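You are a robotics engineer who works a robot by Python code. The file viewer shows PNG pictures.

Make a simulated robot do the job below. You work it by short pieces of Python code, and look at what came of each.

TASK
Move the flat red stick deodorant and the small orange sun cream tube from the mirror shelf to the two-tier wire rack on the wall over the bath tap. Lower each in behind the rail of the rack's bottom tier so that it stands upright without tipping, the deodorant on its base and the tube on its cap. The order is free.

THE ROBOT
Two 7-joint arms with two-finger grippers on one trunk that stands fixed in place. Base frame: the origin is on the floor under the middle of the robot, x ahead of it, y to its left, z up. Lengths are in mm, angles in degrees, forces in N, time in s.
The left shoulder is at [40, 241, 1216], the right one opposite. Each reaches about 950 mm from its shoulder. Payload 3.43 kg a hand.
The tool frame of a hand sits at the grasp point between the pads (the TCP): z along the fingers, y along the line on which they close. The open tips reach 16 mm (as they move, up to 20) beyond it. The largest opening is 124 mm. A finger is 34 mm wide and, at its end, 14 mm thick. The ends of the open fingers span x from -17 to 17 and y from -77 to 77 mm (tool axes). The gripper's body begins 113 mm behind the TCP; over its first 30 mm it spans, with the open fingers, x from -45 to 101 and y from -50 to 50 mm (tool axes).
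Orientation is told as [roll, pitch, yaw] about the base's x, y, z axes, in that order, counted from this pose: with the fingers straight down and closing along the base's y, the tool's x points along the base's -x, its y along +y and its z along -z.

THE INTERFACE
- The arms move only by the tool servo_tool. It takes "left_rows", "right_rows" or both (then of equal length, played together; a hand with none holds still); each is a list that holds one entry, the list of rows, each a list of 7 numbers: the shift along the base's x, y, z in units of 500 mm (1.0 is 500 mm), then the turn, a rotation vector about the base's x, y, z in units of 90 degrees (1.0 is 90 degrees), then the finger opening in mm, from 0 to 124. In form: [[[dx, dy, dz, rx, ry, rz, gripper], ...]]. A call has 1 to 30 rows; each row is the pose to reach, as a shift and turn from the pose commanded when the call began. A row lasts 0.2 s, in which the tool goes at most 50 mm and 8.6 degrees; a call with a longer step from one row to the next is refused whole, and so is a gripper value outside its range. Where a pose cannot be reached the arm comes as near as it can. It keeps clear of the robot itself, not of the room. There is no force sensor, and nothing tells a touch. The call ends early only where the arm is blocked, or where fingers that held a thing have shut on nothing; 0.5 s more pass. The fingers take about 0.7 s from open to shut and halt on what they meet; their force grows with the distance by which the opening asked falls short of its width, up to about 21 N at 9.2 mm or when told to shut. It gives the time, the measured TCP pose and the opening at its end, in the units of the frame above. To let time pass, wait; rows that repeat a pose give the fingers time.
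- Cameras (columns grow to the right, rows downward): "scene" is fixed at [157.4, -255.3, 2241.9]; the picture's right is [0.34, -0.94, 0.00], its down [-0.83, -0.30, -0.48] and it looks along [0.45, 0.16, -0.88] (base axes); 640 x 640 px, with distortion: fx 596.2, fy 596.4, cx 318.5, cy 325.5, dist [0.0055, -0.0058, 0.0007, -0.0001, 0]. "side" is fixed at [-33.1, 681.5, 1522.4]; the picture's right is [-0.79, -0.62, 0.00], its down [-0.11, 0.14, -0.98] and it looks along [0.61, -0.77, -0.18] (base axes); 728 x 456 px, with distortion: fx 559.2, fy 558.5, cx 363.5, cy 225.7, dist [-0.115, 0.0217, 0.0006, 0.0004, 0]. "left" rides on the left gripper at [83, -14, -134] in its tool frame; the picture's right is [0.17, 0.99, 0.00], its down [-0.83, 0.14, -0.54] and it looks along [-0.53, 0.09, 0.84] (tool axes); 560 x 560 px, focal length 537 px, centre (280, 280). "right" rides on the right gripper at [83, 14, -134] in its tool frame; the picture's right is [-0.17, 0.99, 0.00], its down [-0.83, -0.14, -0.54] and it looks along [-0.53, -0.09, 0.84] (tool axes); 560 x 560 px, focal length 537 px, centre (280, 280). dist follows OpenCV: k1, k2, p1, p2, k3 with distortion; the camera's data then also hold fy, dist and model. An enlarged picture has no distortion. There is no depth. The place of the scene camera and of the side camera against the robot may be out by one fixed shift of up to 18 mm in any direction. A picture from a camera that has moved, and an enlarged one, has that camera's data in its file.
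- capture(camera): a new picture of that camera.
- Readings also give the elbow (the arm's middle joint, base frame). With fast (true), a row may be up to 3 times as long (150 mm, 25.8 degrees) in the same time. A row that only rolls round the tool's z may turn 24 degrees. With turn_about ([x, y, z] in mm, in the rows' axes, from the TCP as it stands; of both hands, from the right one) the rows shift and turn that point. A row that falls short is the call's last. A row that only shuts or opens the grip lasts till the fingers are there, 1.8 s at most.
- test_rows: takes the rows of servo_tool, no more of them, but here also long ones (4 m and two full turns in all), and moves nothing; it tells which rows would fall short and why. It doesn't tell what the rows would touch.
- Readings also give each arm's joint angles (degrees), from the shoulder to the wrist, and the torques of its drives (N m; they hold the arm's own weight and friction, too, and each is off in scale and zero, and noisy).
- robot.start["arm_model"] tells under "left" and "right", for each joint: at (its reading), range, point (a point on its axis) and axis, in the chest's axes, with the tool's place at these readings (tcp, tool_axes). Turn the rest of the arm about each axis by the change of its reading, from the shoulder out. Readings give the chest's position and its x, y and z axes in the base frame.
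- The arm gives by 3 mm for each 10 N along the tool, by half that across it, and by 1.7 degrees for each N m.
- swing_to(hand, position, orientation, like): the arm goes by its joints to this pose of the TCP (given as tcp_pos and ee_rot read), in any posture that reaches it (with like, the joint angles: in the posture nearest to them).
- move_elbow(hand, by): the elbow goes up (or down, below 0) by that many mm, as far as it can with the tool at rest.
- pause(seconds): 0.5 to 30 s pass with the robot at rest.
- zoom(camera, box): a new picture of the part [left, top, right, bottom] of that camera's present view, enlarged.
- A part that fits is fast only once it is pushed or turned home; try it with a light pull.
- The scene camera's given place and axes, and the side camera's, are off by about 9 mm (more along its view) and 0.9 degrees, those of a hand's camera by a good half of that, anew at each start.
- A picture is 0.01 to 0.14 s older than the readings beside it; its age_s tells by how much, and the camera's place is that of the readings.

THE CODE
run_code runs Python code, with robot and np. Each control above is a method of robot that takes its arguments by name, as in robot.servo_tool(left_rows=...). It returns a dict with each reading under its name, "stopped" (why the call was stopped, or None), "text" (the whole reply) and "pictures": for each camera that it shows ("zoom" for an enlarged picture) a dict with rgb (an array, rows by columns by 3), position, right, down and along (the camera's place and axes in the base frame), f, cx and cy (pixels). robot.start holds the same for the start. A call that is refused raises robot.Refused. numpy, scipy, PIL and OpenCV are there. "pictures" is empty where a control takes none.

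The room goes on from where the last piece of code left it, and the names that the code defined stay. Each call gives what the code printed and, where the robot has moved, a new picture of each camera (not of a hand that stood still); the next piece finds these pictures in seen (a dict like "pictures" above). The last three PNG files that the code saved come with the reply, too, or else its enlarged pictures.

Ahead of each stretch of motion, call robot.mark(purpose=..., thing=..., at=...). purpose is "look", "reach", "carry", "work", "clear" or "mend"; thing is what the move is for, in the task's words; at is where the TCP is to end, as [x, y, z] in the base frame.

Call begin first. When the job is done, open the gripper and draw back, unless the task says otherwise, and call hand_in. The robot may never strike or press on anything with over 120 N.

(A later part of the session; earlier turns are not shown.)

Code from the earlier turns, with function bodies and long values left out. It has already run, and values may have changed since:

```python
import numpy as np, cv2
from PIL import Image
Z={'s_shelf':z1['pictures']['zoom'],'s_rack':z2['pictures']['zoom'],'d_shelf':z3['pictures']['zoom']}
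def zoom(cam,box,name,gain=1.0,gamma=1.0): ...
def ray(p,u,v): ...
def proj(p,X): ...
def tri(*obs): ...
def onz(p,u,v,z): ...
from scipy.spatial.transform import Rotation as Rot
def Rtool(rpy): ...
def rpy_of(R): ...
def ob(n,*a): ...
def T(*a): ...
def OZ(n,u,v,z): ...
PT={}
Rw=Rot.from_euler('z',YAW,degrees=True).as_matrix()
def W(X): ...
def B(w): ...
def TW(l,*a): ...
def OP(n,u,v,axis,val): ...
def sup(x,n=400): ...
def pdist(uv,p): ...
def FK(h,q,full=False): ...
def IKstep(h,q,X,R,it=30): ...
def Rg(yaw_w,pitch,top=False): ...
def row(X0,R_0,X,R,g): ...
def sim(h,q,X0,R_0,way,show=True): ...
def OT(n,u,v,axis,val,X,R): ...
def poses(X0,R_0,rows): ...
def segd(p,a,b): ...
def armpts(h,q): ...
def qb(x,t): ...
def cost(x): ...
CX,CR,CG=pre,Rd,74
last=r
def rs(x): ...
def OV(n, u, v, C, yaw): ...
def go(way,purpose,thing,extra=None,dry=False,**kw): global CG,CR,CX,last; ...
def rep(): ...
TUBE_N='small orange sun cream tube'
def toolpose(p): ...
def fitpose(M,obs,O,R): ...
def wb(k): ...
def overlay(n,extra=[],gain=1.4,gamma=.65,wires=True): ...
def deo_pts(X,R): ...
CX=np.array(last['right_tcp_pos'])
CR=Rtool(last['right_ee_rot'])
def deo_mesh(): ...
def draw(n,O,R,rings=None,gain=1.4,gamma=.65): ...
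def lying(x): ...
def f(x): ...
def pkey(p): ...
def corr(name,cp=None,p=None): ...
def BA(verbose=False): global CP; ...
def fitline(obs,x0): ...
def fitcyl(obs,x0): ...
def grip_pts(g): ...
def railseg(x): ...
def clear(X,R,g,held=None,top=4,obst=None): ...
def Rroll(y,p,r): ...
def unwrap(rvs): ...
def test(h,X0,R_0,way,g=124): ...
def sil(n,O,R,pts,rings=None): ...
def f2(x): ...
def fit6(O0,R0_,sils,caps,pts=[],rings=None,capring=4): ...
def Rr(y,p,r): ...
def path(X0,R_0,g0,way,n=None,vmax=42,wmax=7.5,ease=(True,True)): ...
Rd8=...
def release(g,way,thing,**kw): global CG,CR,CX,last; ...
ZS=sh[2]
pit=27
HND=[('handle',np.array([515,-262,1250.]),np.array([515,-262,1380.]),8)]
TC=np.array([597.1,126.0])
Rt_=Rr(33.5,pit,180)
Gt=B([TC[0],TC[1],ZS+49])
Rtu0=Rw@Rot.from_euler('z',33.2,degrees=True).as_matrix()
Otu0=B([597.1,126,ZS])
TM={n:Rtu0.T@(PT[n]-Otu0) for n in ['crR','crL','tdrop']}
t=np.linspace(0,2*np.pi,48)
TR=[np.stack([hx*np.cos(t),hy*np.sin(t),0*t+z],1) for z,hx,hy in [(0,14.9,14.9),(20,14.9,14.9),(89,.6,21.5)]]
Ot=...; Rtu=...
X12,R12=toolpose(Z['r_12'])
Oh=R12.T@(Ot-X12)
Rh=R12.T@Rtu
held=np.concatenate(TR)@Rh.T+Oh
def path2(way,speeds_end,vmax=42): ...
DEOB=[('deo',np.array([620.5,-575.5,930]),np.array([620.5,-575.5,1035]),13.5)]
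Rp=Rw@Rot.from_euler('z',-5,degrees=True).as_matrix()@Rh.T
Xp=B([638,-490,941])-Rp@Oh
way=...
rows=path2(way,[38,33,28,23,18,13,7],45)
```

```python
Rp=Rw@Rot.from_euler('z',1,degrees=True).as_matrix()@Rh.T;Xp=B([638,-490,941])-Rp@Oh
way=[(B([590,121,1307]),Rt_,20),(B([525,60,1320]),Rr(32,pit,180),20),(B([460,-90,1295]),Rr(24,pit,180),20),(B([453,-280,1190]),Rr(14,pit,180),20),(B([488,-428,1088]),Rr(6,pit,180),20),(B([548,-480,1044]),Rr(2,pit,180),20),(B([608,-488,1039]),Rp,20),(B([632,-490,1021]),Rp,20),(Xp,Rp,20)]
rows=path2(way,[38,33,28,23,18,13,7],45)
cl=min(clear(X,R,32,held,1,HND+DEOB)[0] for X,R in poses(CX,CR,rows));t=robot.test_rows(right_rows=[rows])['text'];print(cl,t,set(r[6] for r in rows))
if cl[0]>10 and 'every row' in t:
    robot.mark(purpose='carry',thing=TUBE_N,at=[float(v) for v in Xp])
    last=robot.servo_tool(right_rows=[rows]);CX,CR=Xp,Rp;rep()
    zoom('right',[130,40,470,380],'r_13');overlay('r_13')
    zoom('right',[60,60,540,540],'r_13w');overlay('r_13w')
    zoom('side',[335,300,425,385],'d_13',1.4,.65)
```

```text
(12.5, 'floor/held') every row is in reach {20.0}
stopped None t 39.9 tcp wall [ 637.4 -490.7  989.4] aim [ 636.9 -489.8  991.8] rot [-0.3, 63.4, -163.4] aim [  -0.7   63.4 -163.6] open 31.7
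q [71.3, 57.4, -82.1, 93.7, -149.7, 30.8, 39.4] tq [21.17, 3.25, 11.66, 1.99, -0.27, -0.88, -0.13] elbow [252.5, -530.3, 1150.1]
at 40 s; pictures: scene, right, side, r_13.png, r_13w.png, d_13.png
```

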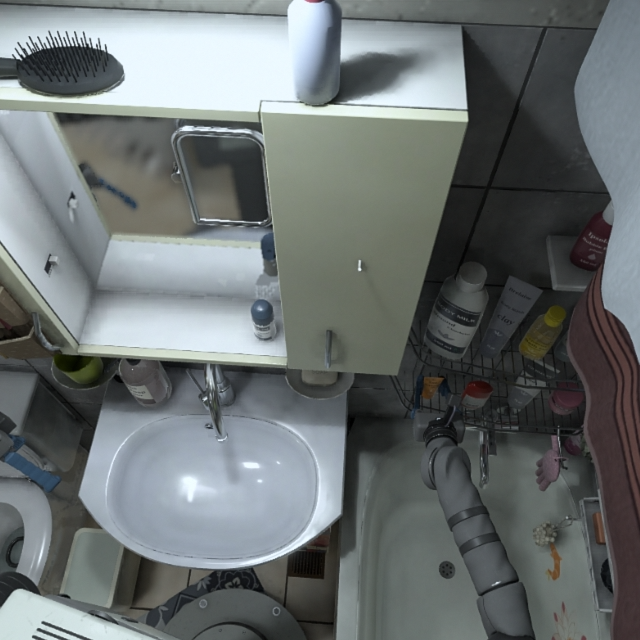

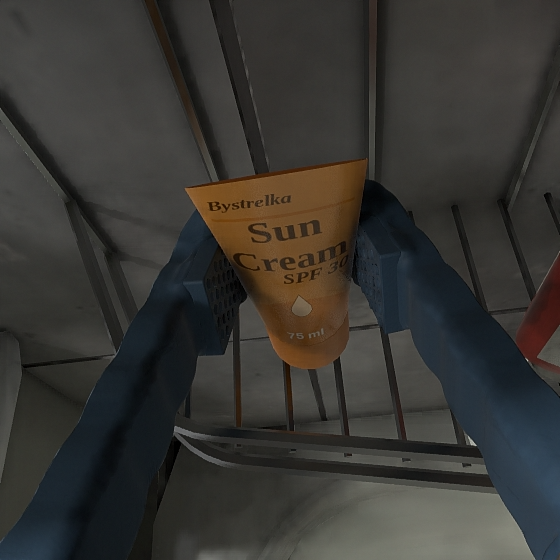

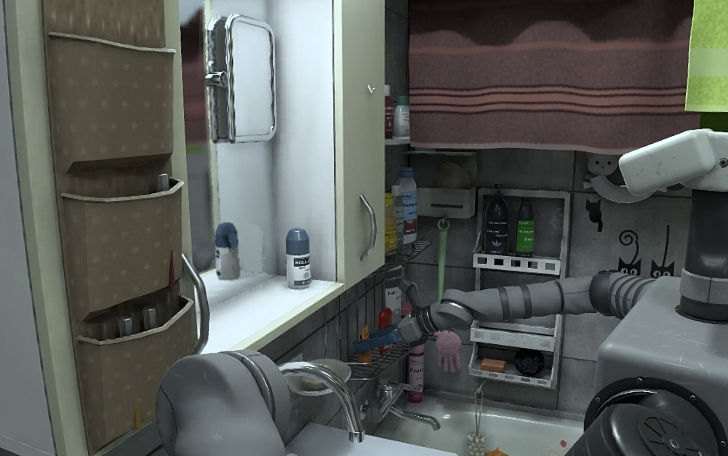

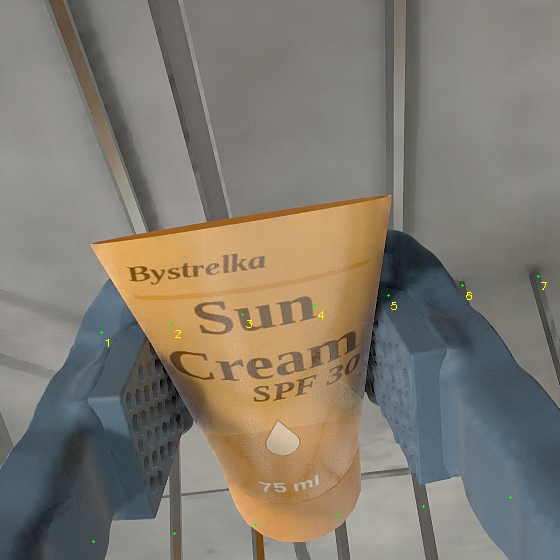

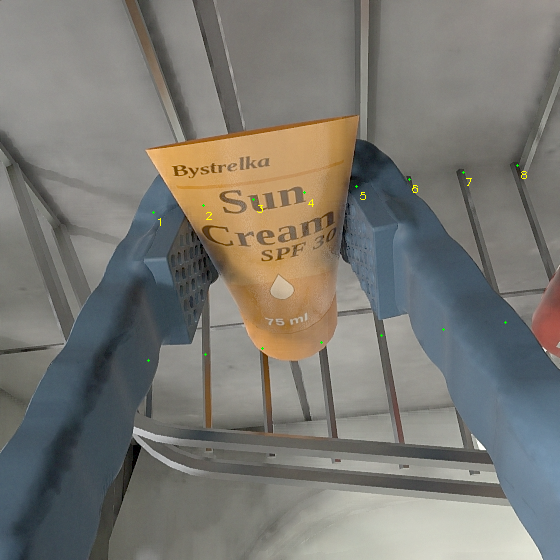

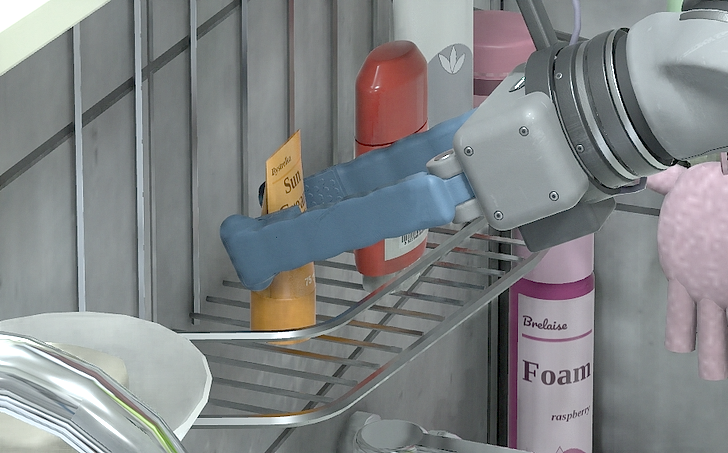

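```python
X13,R13=toolpose(Z['r_13']);print(W(X13))
O13,Rt13=fit6(X13+R13@Oh,R13@Rh,[('r_13',[(300,543),(262,535),(338,530),(361,490),(232,497)]),('d_13',[(251,300),(316,300),(316,315),(251,322),(283,345)])],[],[(TM['crR'],'r_13',391,195),(TM['crL'],'r_13',91,244),(TM['tdrop'],'r_13',278,418),(TM['crR'],'d_13',299,129),(TM['crL'],'d_13',266,161)],rings=TR)
print(W(O13),(Rw.T@Rt13[:,2]).round(3),'from hand',W(X13+R13@Oh))
w=np.array([OP('r_13w',u,v,2,925.7) for u,v in [(206,330),(207,420),(265,365),(270,425),(325,365),(333,430),(380,325),(398,432),(462,180),(490,285),(519,175),(548,265)]]);print(w)
print('spacing',(w[10:,1].mean()-w[:2,1].mean())/6)
```

```text
[ 637.6 -491.1  990.4]
shift [-0.3 -0.   0.7  0.3  0.   0.4] max res 1.3
[ 638.4 -491.5  940.2] [-0.002 -0.001  1.   ] from hand [ 638.7 -491.5  939.6]
[[ 644.  -460.3  925.7]
 [ 612.2 -460.2  925.7]
 [ 628.9 -480.2  925.7]
 [ 608.7 -480.6  925.7]
 [ 626.7 -500.1  925.7]
 [ 605.3 -500.2  925.7]
 [ 638.8 -519.9  925.7]
 [ 602.8 -519.9  925.7]
 [ 693.8 -558.9  925.7]
 [ 649.1 -558.5  925.7]
 [ 692.7 -579.5  925.7]
 [ 654.1 -579.   925.7]]
spacing -19.833333333333332
at 40 s; pictures: none, as the robot has not moved
```

```python
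go([(CX+B([0,1.0,-13.5]),CR,20)],'carry',TUBE_N,vmax=7)
zoom('right',[130,80,470,420],'r_14',1.4,.65)
zoom('side',[335,300,425,385],'d_14',1.4,.65)
X14,R14=toolpose(Z['r_14']);print(W(X14+R14@Oh),(Rw.T@R14@Rh[:,2]).round(3))
```

```text
4 rows: every row is in reach
stopped None t 40.9 tcp wall [ 636.2 -489.1  978.8] aim [ 636.9 -488.8  978.3] rot [-0.3, 63.4, -163.4] aim [  -0.7   63.4 -163.6] open 31.7
q [69.4, 57.1, -81.3, 93.1, -151.2, 30.0, 40.3] tq [21.12, 3.47, 11.86, 2.36, -0.38, -0.85, -0.06] elbow [252.4, -531.3, 1142.0]
[ 638.6 -490.2  927.6] [-0.001  0.003  1.   ]
at 41 s; pictures: scene, right, side, r_14.png, d_14.png
```

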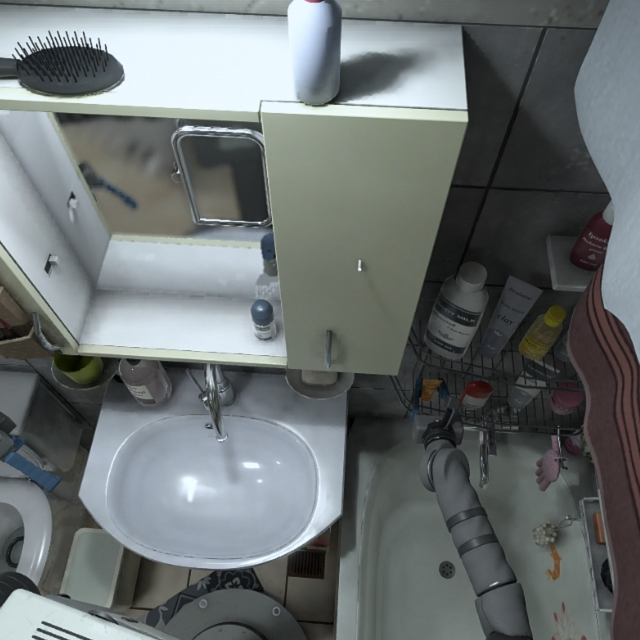

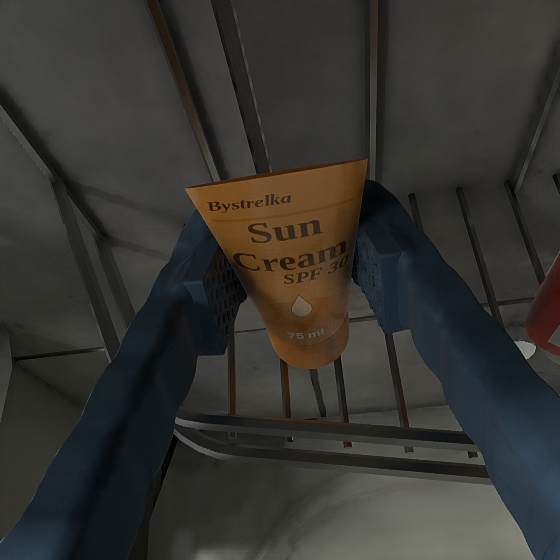

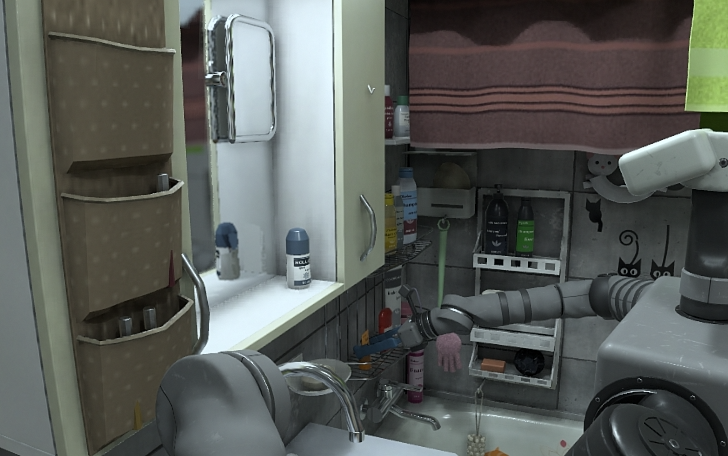

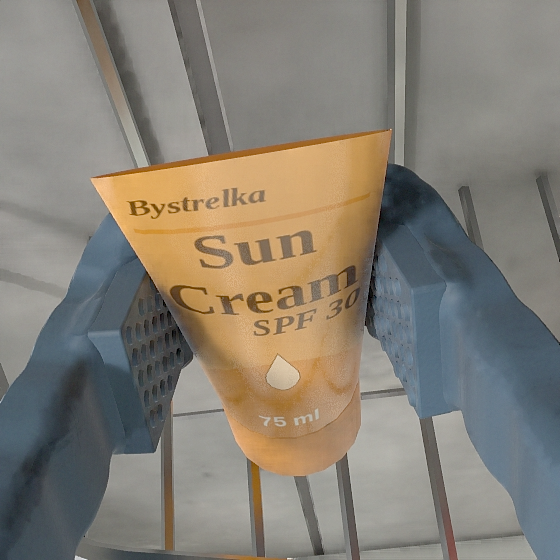

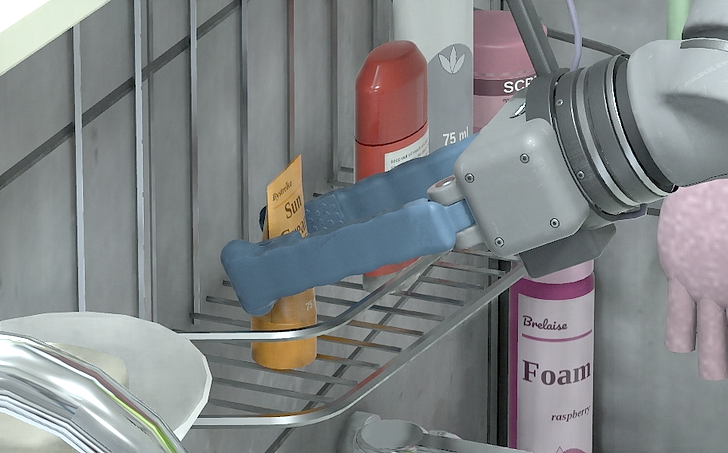

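```python
way=[(CX-CR[:,2]*140+[0,0,14],CR,60)]
cl=[clear(X,R,60,None,1,DEOB)[0] for X,R in [(CX,CR)]+poses(CX,CR,path(CX,CR,60,way,n=14))];print(cl)
if min(cl)[0]>8:
    release(60,way,TUBE_N,vmax=30)
    zoom('right',[150,0,560,330],'r_15',1.4,.65)
    zoom('side',[335,295,435,385],'d_15',1.4,.65)
    zoom('scene',[390,240,610,460],'s_15',1.4,.65)
```

```text
[(10.2, 'railS/finger'), (10.5, 'railS/finger'), (11.1, 'railS/finger'), (10.8, 'railS/tip'), (10.1, 'railS/tip'), (14.0, 'rail/tip'), (20.3, 'rail/tip'), (26.5, 'rail/tip'), (35.1, 'rail/tip'), (44.9, 'rail/tip'), (55.5, 'rail/tip'), (65.2, 'deo/tip'), (74.7, 'deo/tip'), (81.7, 'deo/tip'), (85.3, 'deo/tip')]
8 rows: every row is in reach
stopped None t 43.4 tcp wall [ 510.3 -490.8 1053.4] aim [ 511.7 -492.  1055. ] rot [-0.4, 63.6, -163.6] aim [  -0.7   63.4 -163.6] open 59.8
q [72.5, 77.8, -79.3, 118.8, -148.7, 37.4, 39.9] tq [14.95, 3.81, 10.61, 1.35, -0.25, -0.75, -0.15] elbow [144.8, -591.8, 1189.4]
at 43 s; pictures: scene, right, side, r_15.png, d_15.png, s_15.png
```

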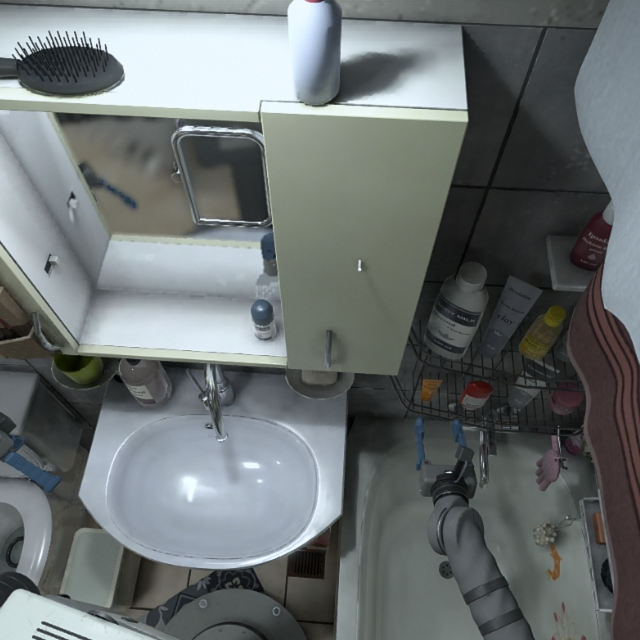

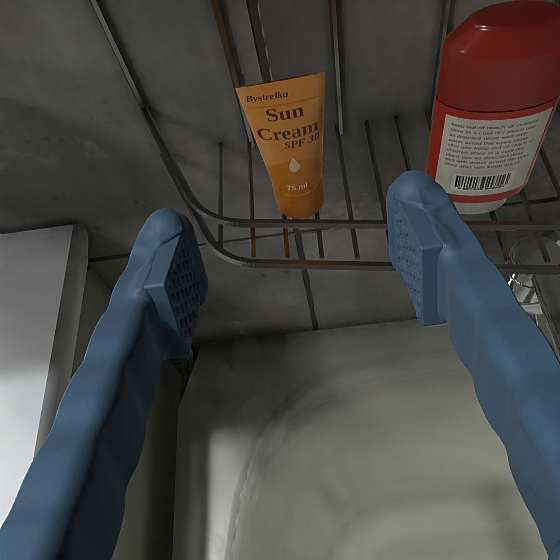

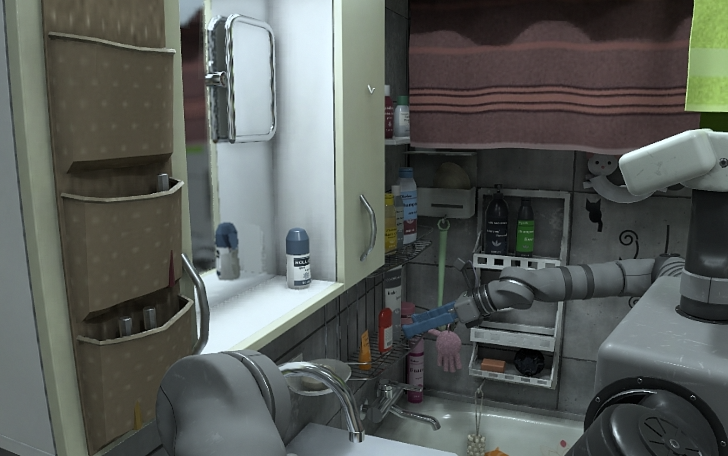

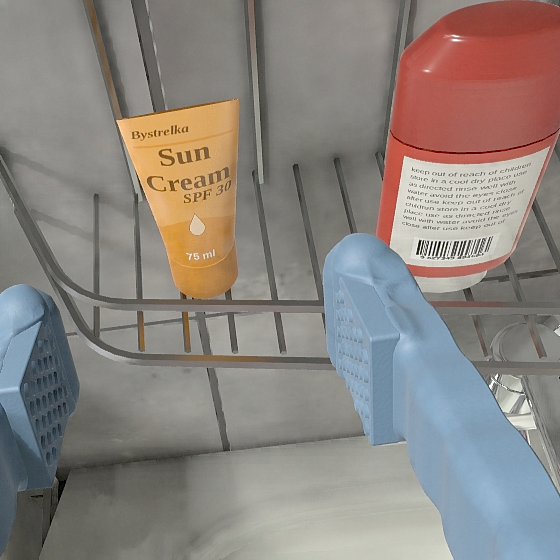

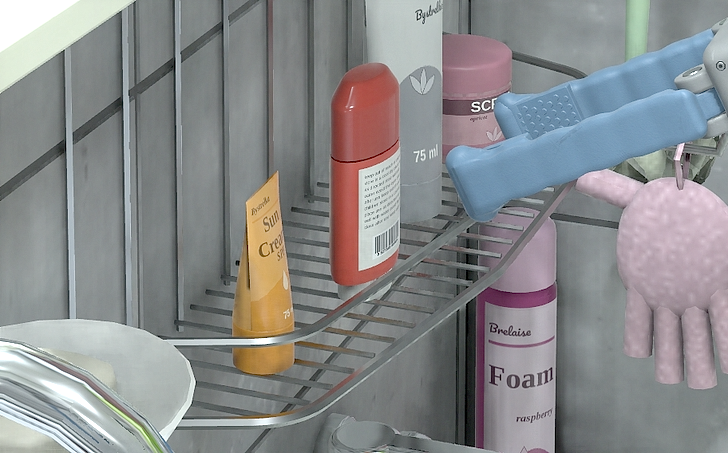

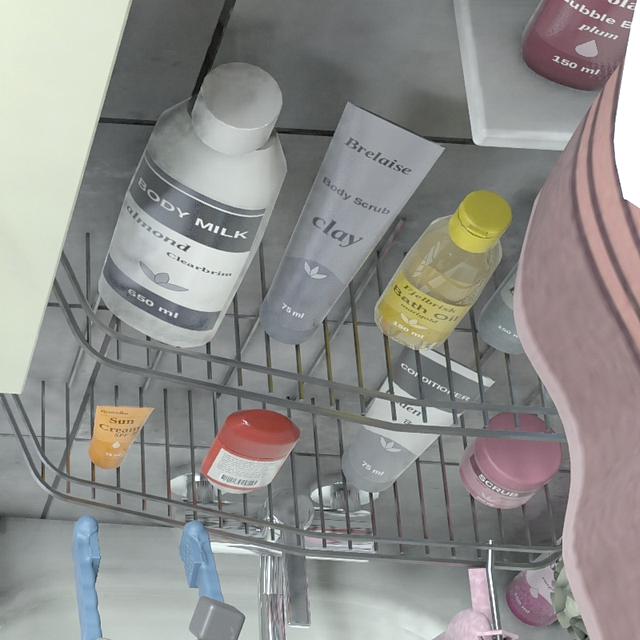

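```python
O,R=fit6(X14+R14@Oh,R14@Rh,[('r_15',[(205,298),(176,285),(237,270)]),('d_15',[(232,325),(294,320),(263,374)])],[],[(TM['crR'],'r_15',239,99),(TM['crL'],'r_15',116,121),(TM['tdrop'],'r_15',196,215),(TM['crR'],'d_15',277,170),(TM['crL'],'d_15',246,201)],rings=TR)
print('tube',W(O),'tilt',np.degrees(np.arccos(R[2,2])).round(1))
O,R=fit6(B([620.5,-590.2,928]),Rd8,[('r_15',[(397,90),(383,190),(545,180),(515,250),(440,291)]),('d_15',[(331,120),(330,260),(399,100),(399,230),(372,63)]),('s_15',[(300,432),(275,477),(255,409),(202,470)])],[('r_15',[(392,139),(440,153),(500,151),(555,133)]),('d_15',[(334,158),(360,161),(395,144)])])
print('deo',W(O),'tilt',np.degrees(np.arccos(R[2,2])).round(1))
zoom('scene',[380,240,620,480],'s_end');zoom('side',[170,200,350,380],'d_end')
g=lambda a:(np.clip((a/255.)**.7*1.3,0,1)*255).astype(np.uint8)
Image.fromarray(np.hstack([g(Z['s_rack']['rgb']),g(Z['s_end']['rgb'])])).save('cmp.png')
```

```text
shift [-1.7  0.7  0.9  0.6 -0.3  0.8] max res 1.6
tube [ 637.2 -489.1  928.5] tilt 0.6
shift [ 0.1  1.6 -0.9  0.8  0.2  1.1] max res 1.4
deo [ 621.  -588.7  927.1] tilt 0.3
at 43 s; pictures: s_end.png, d_end.png, cmp.png
```

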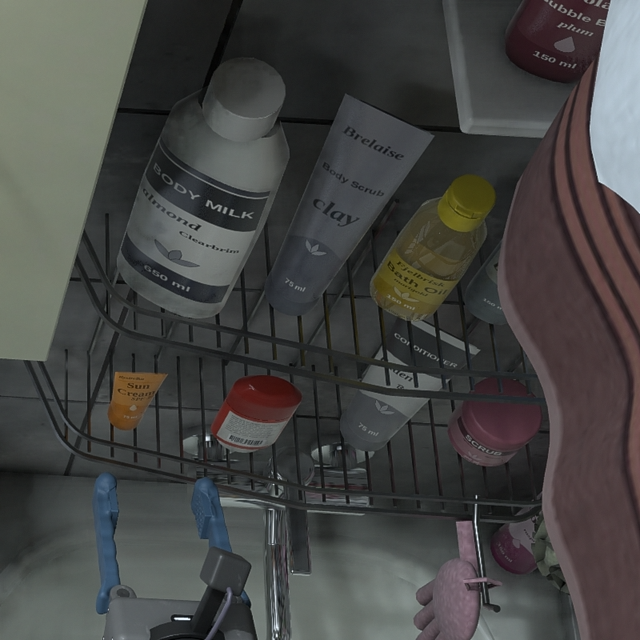

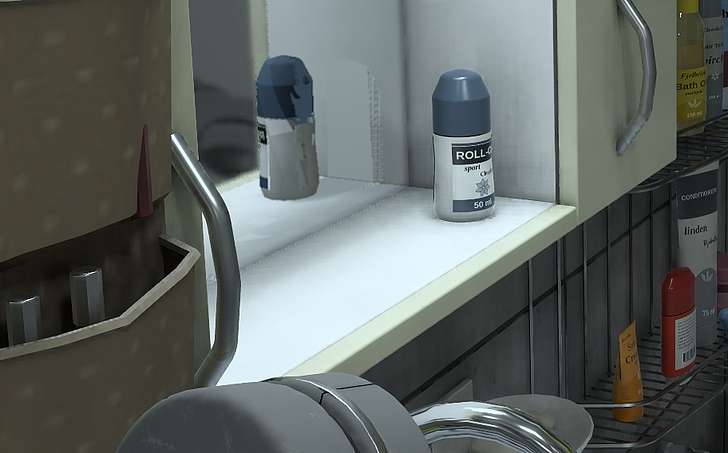

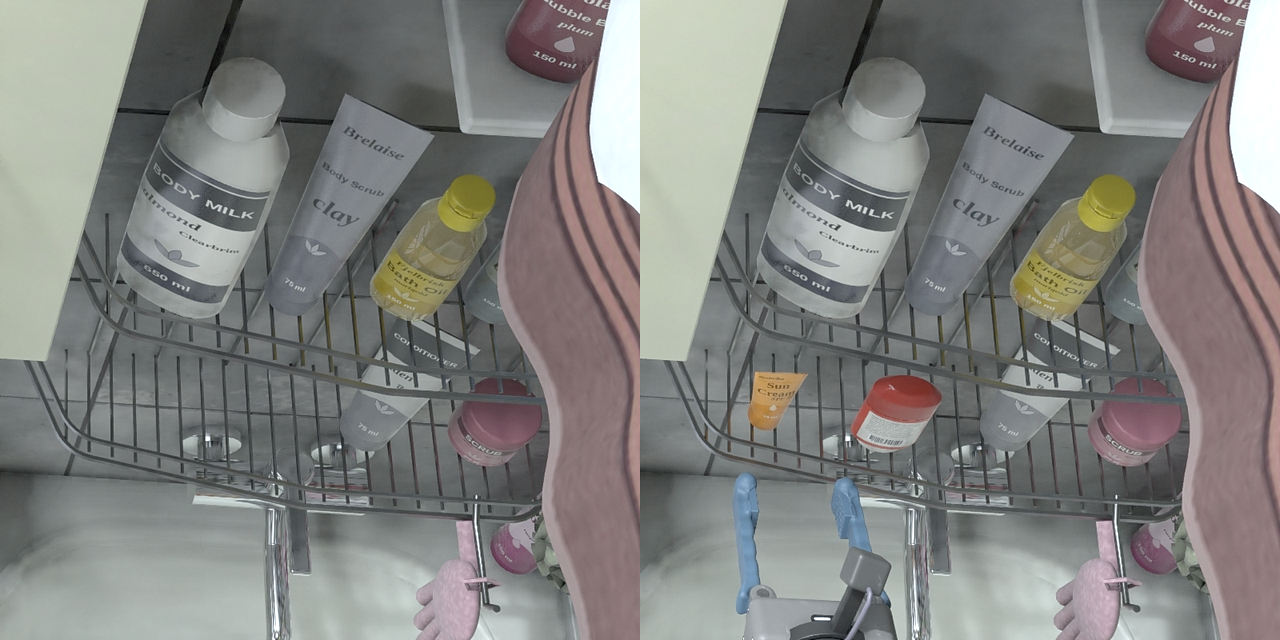

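Request:
hand_in()

```text
Handed in.
```

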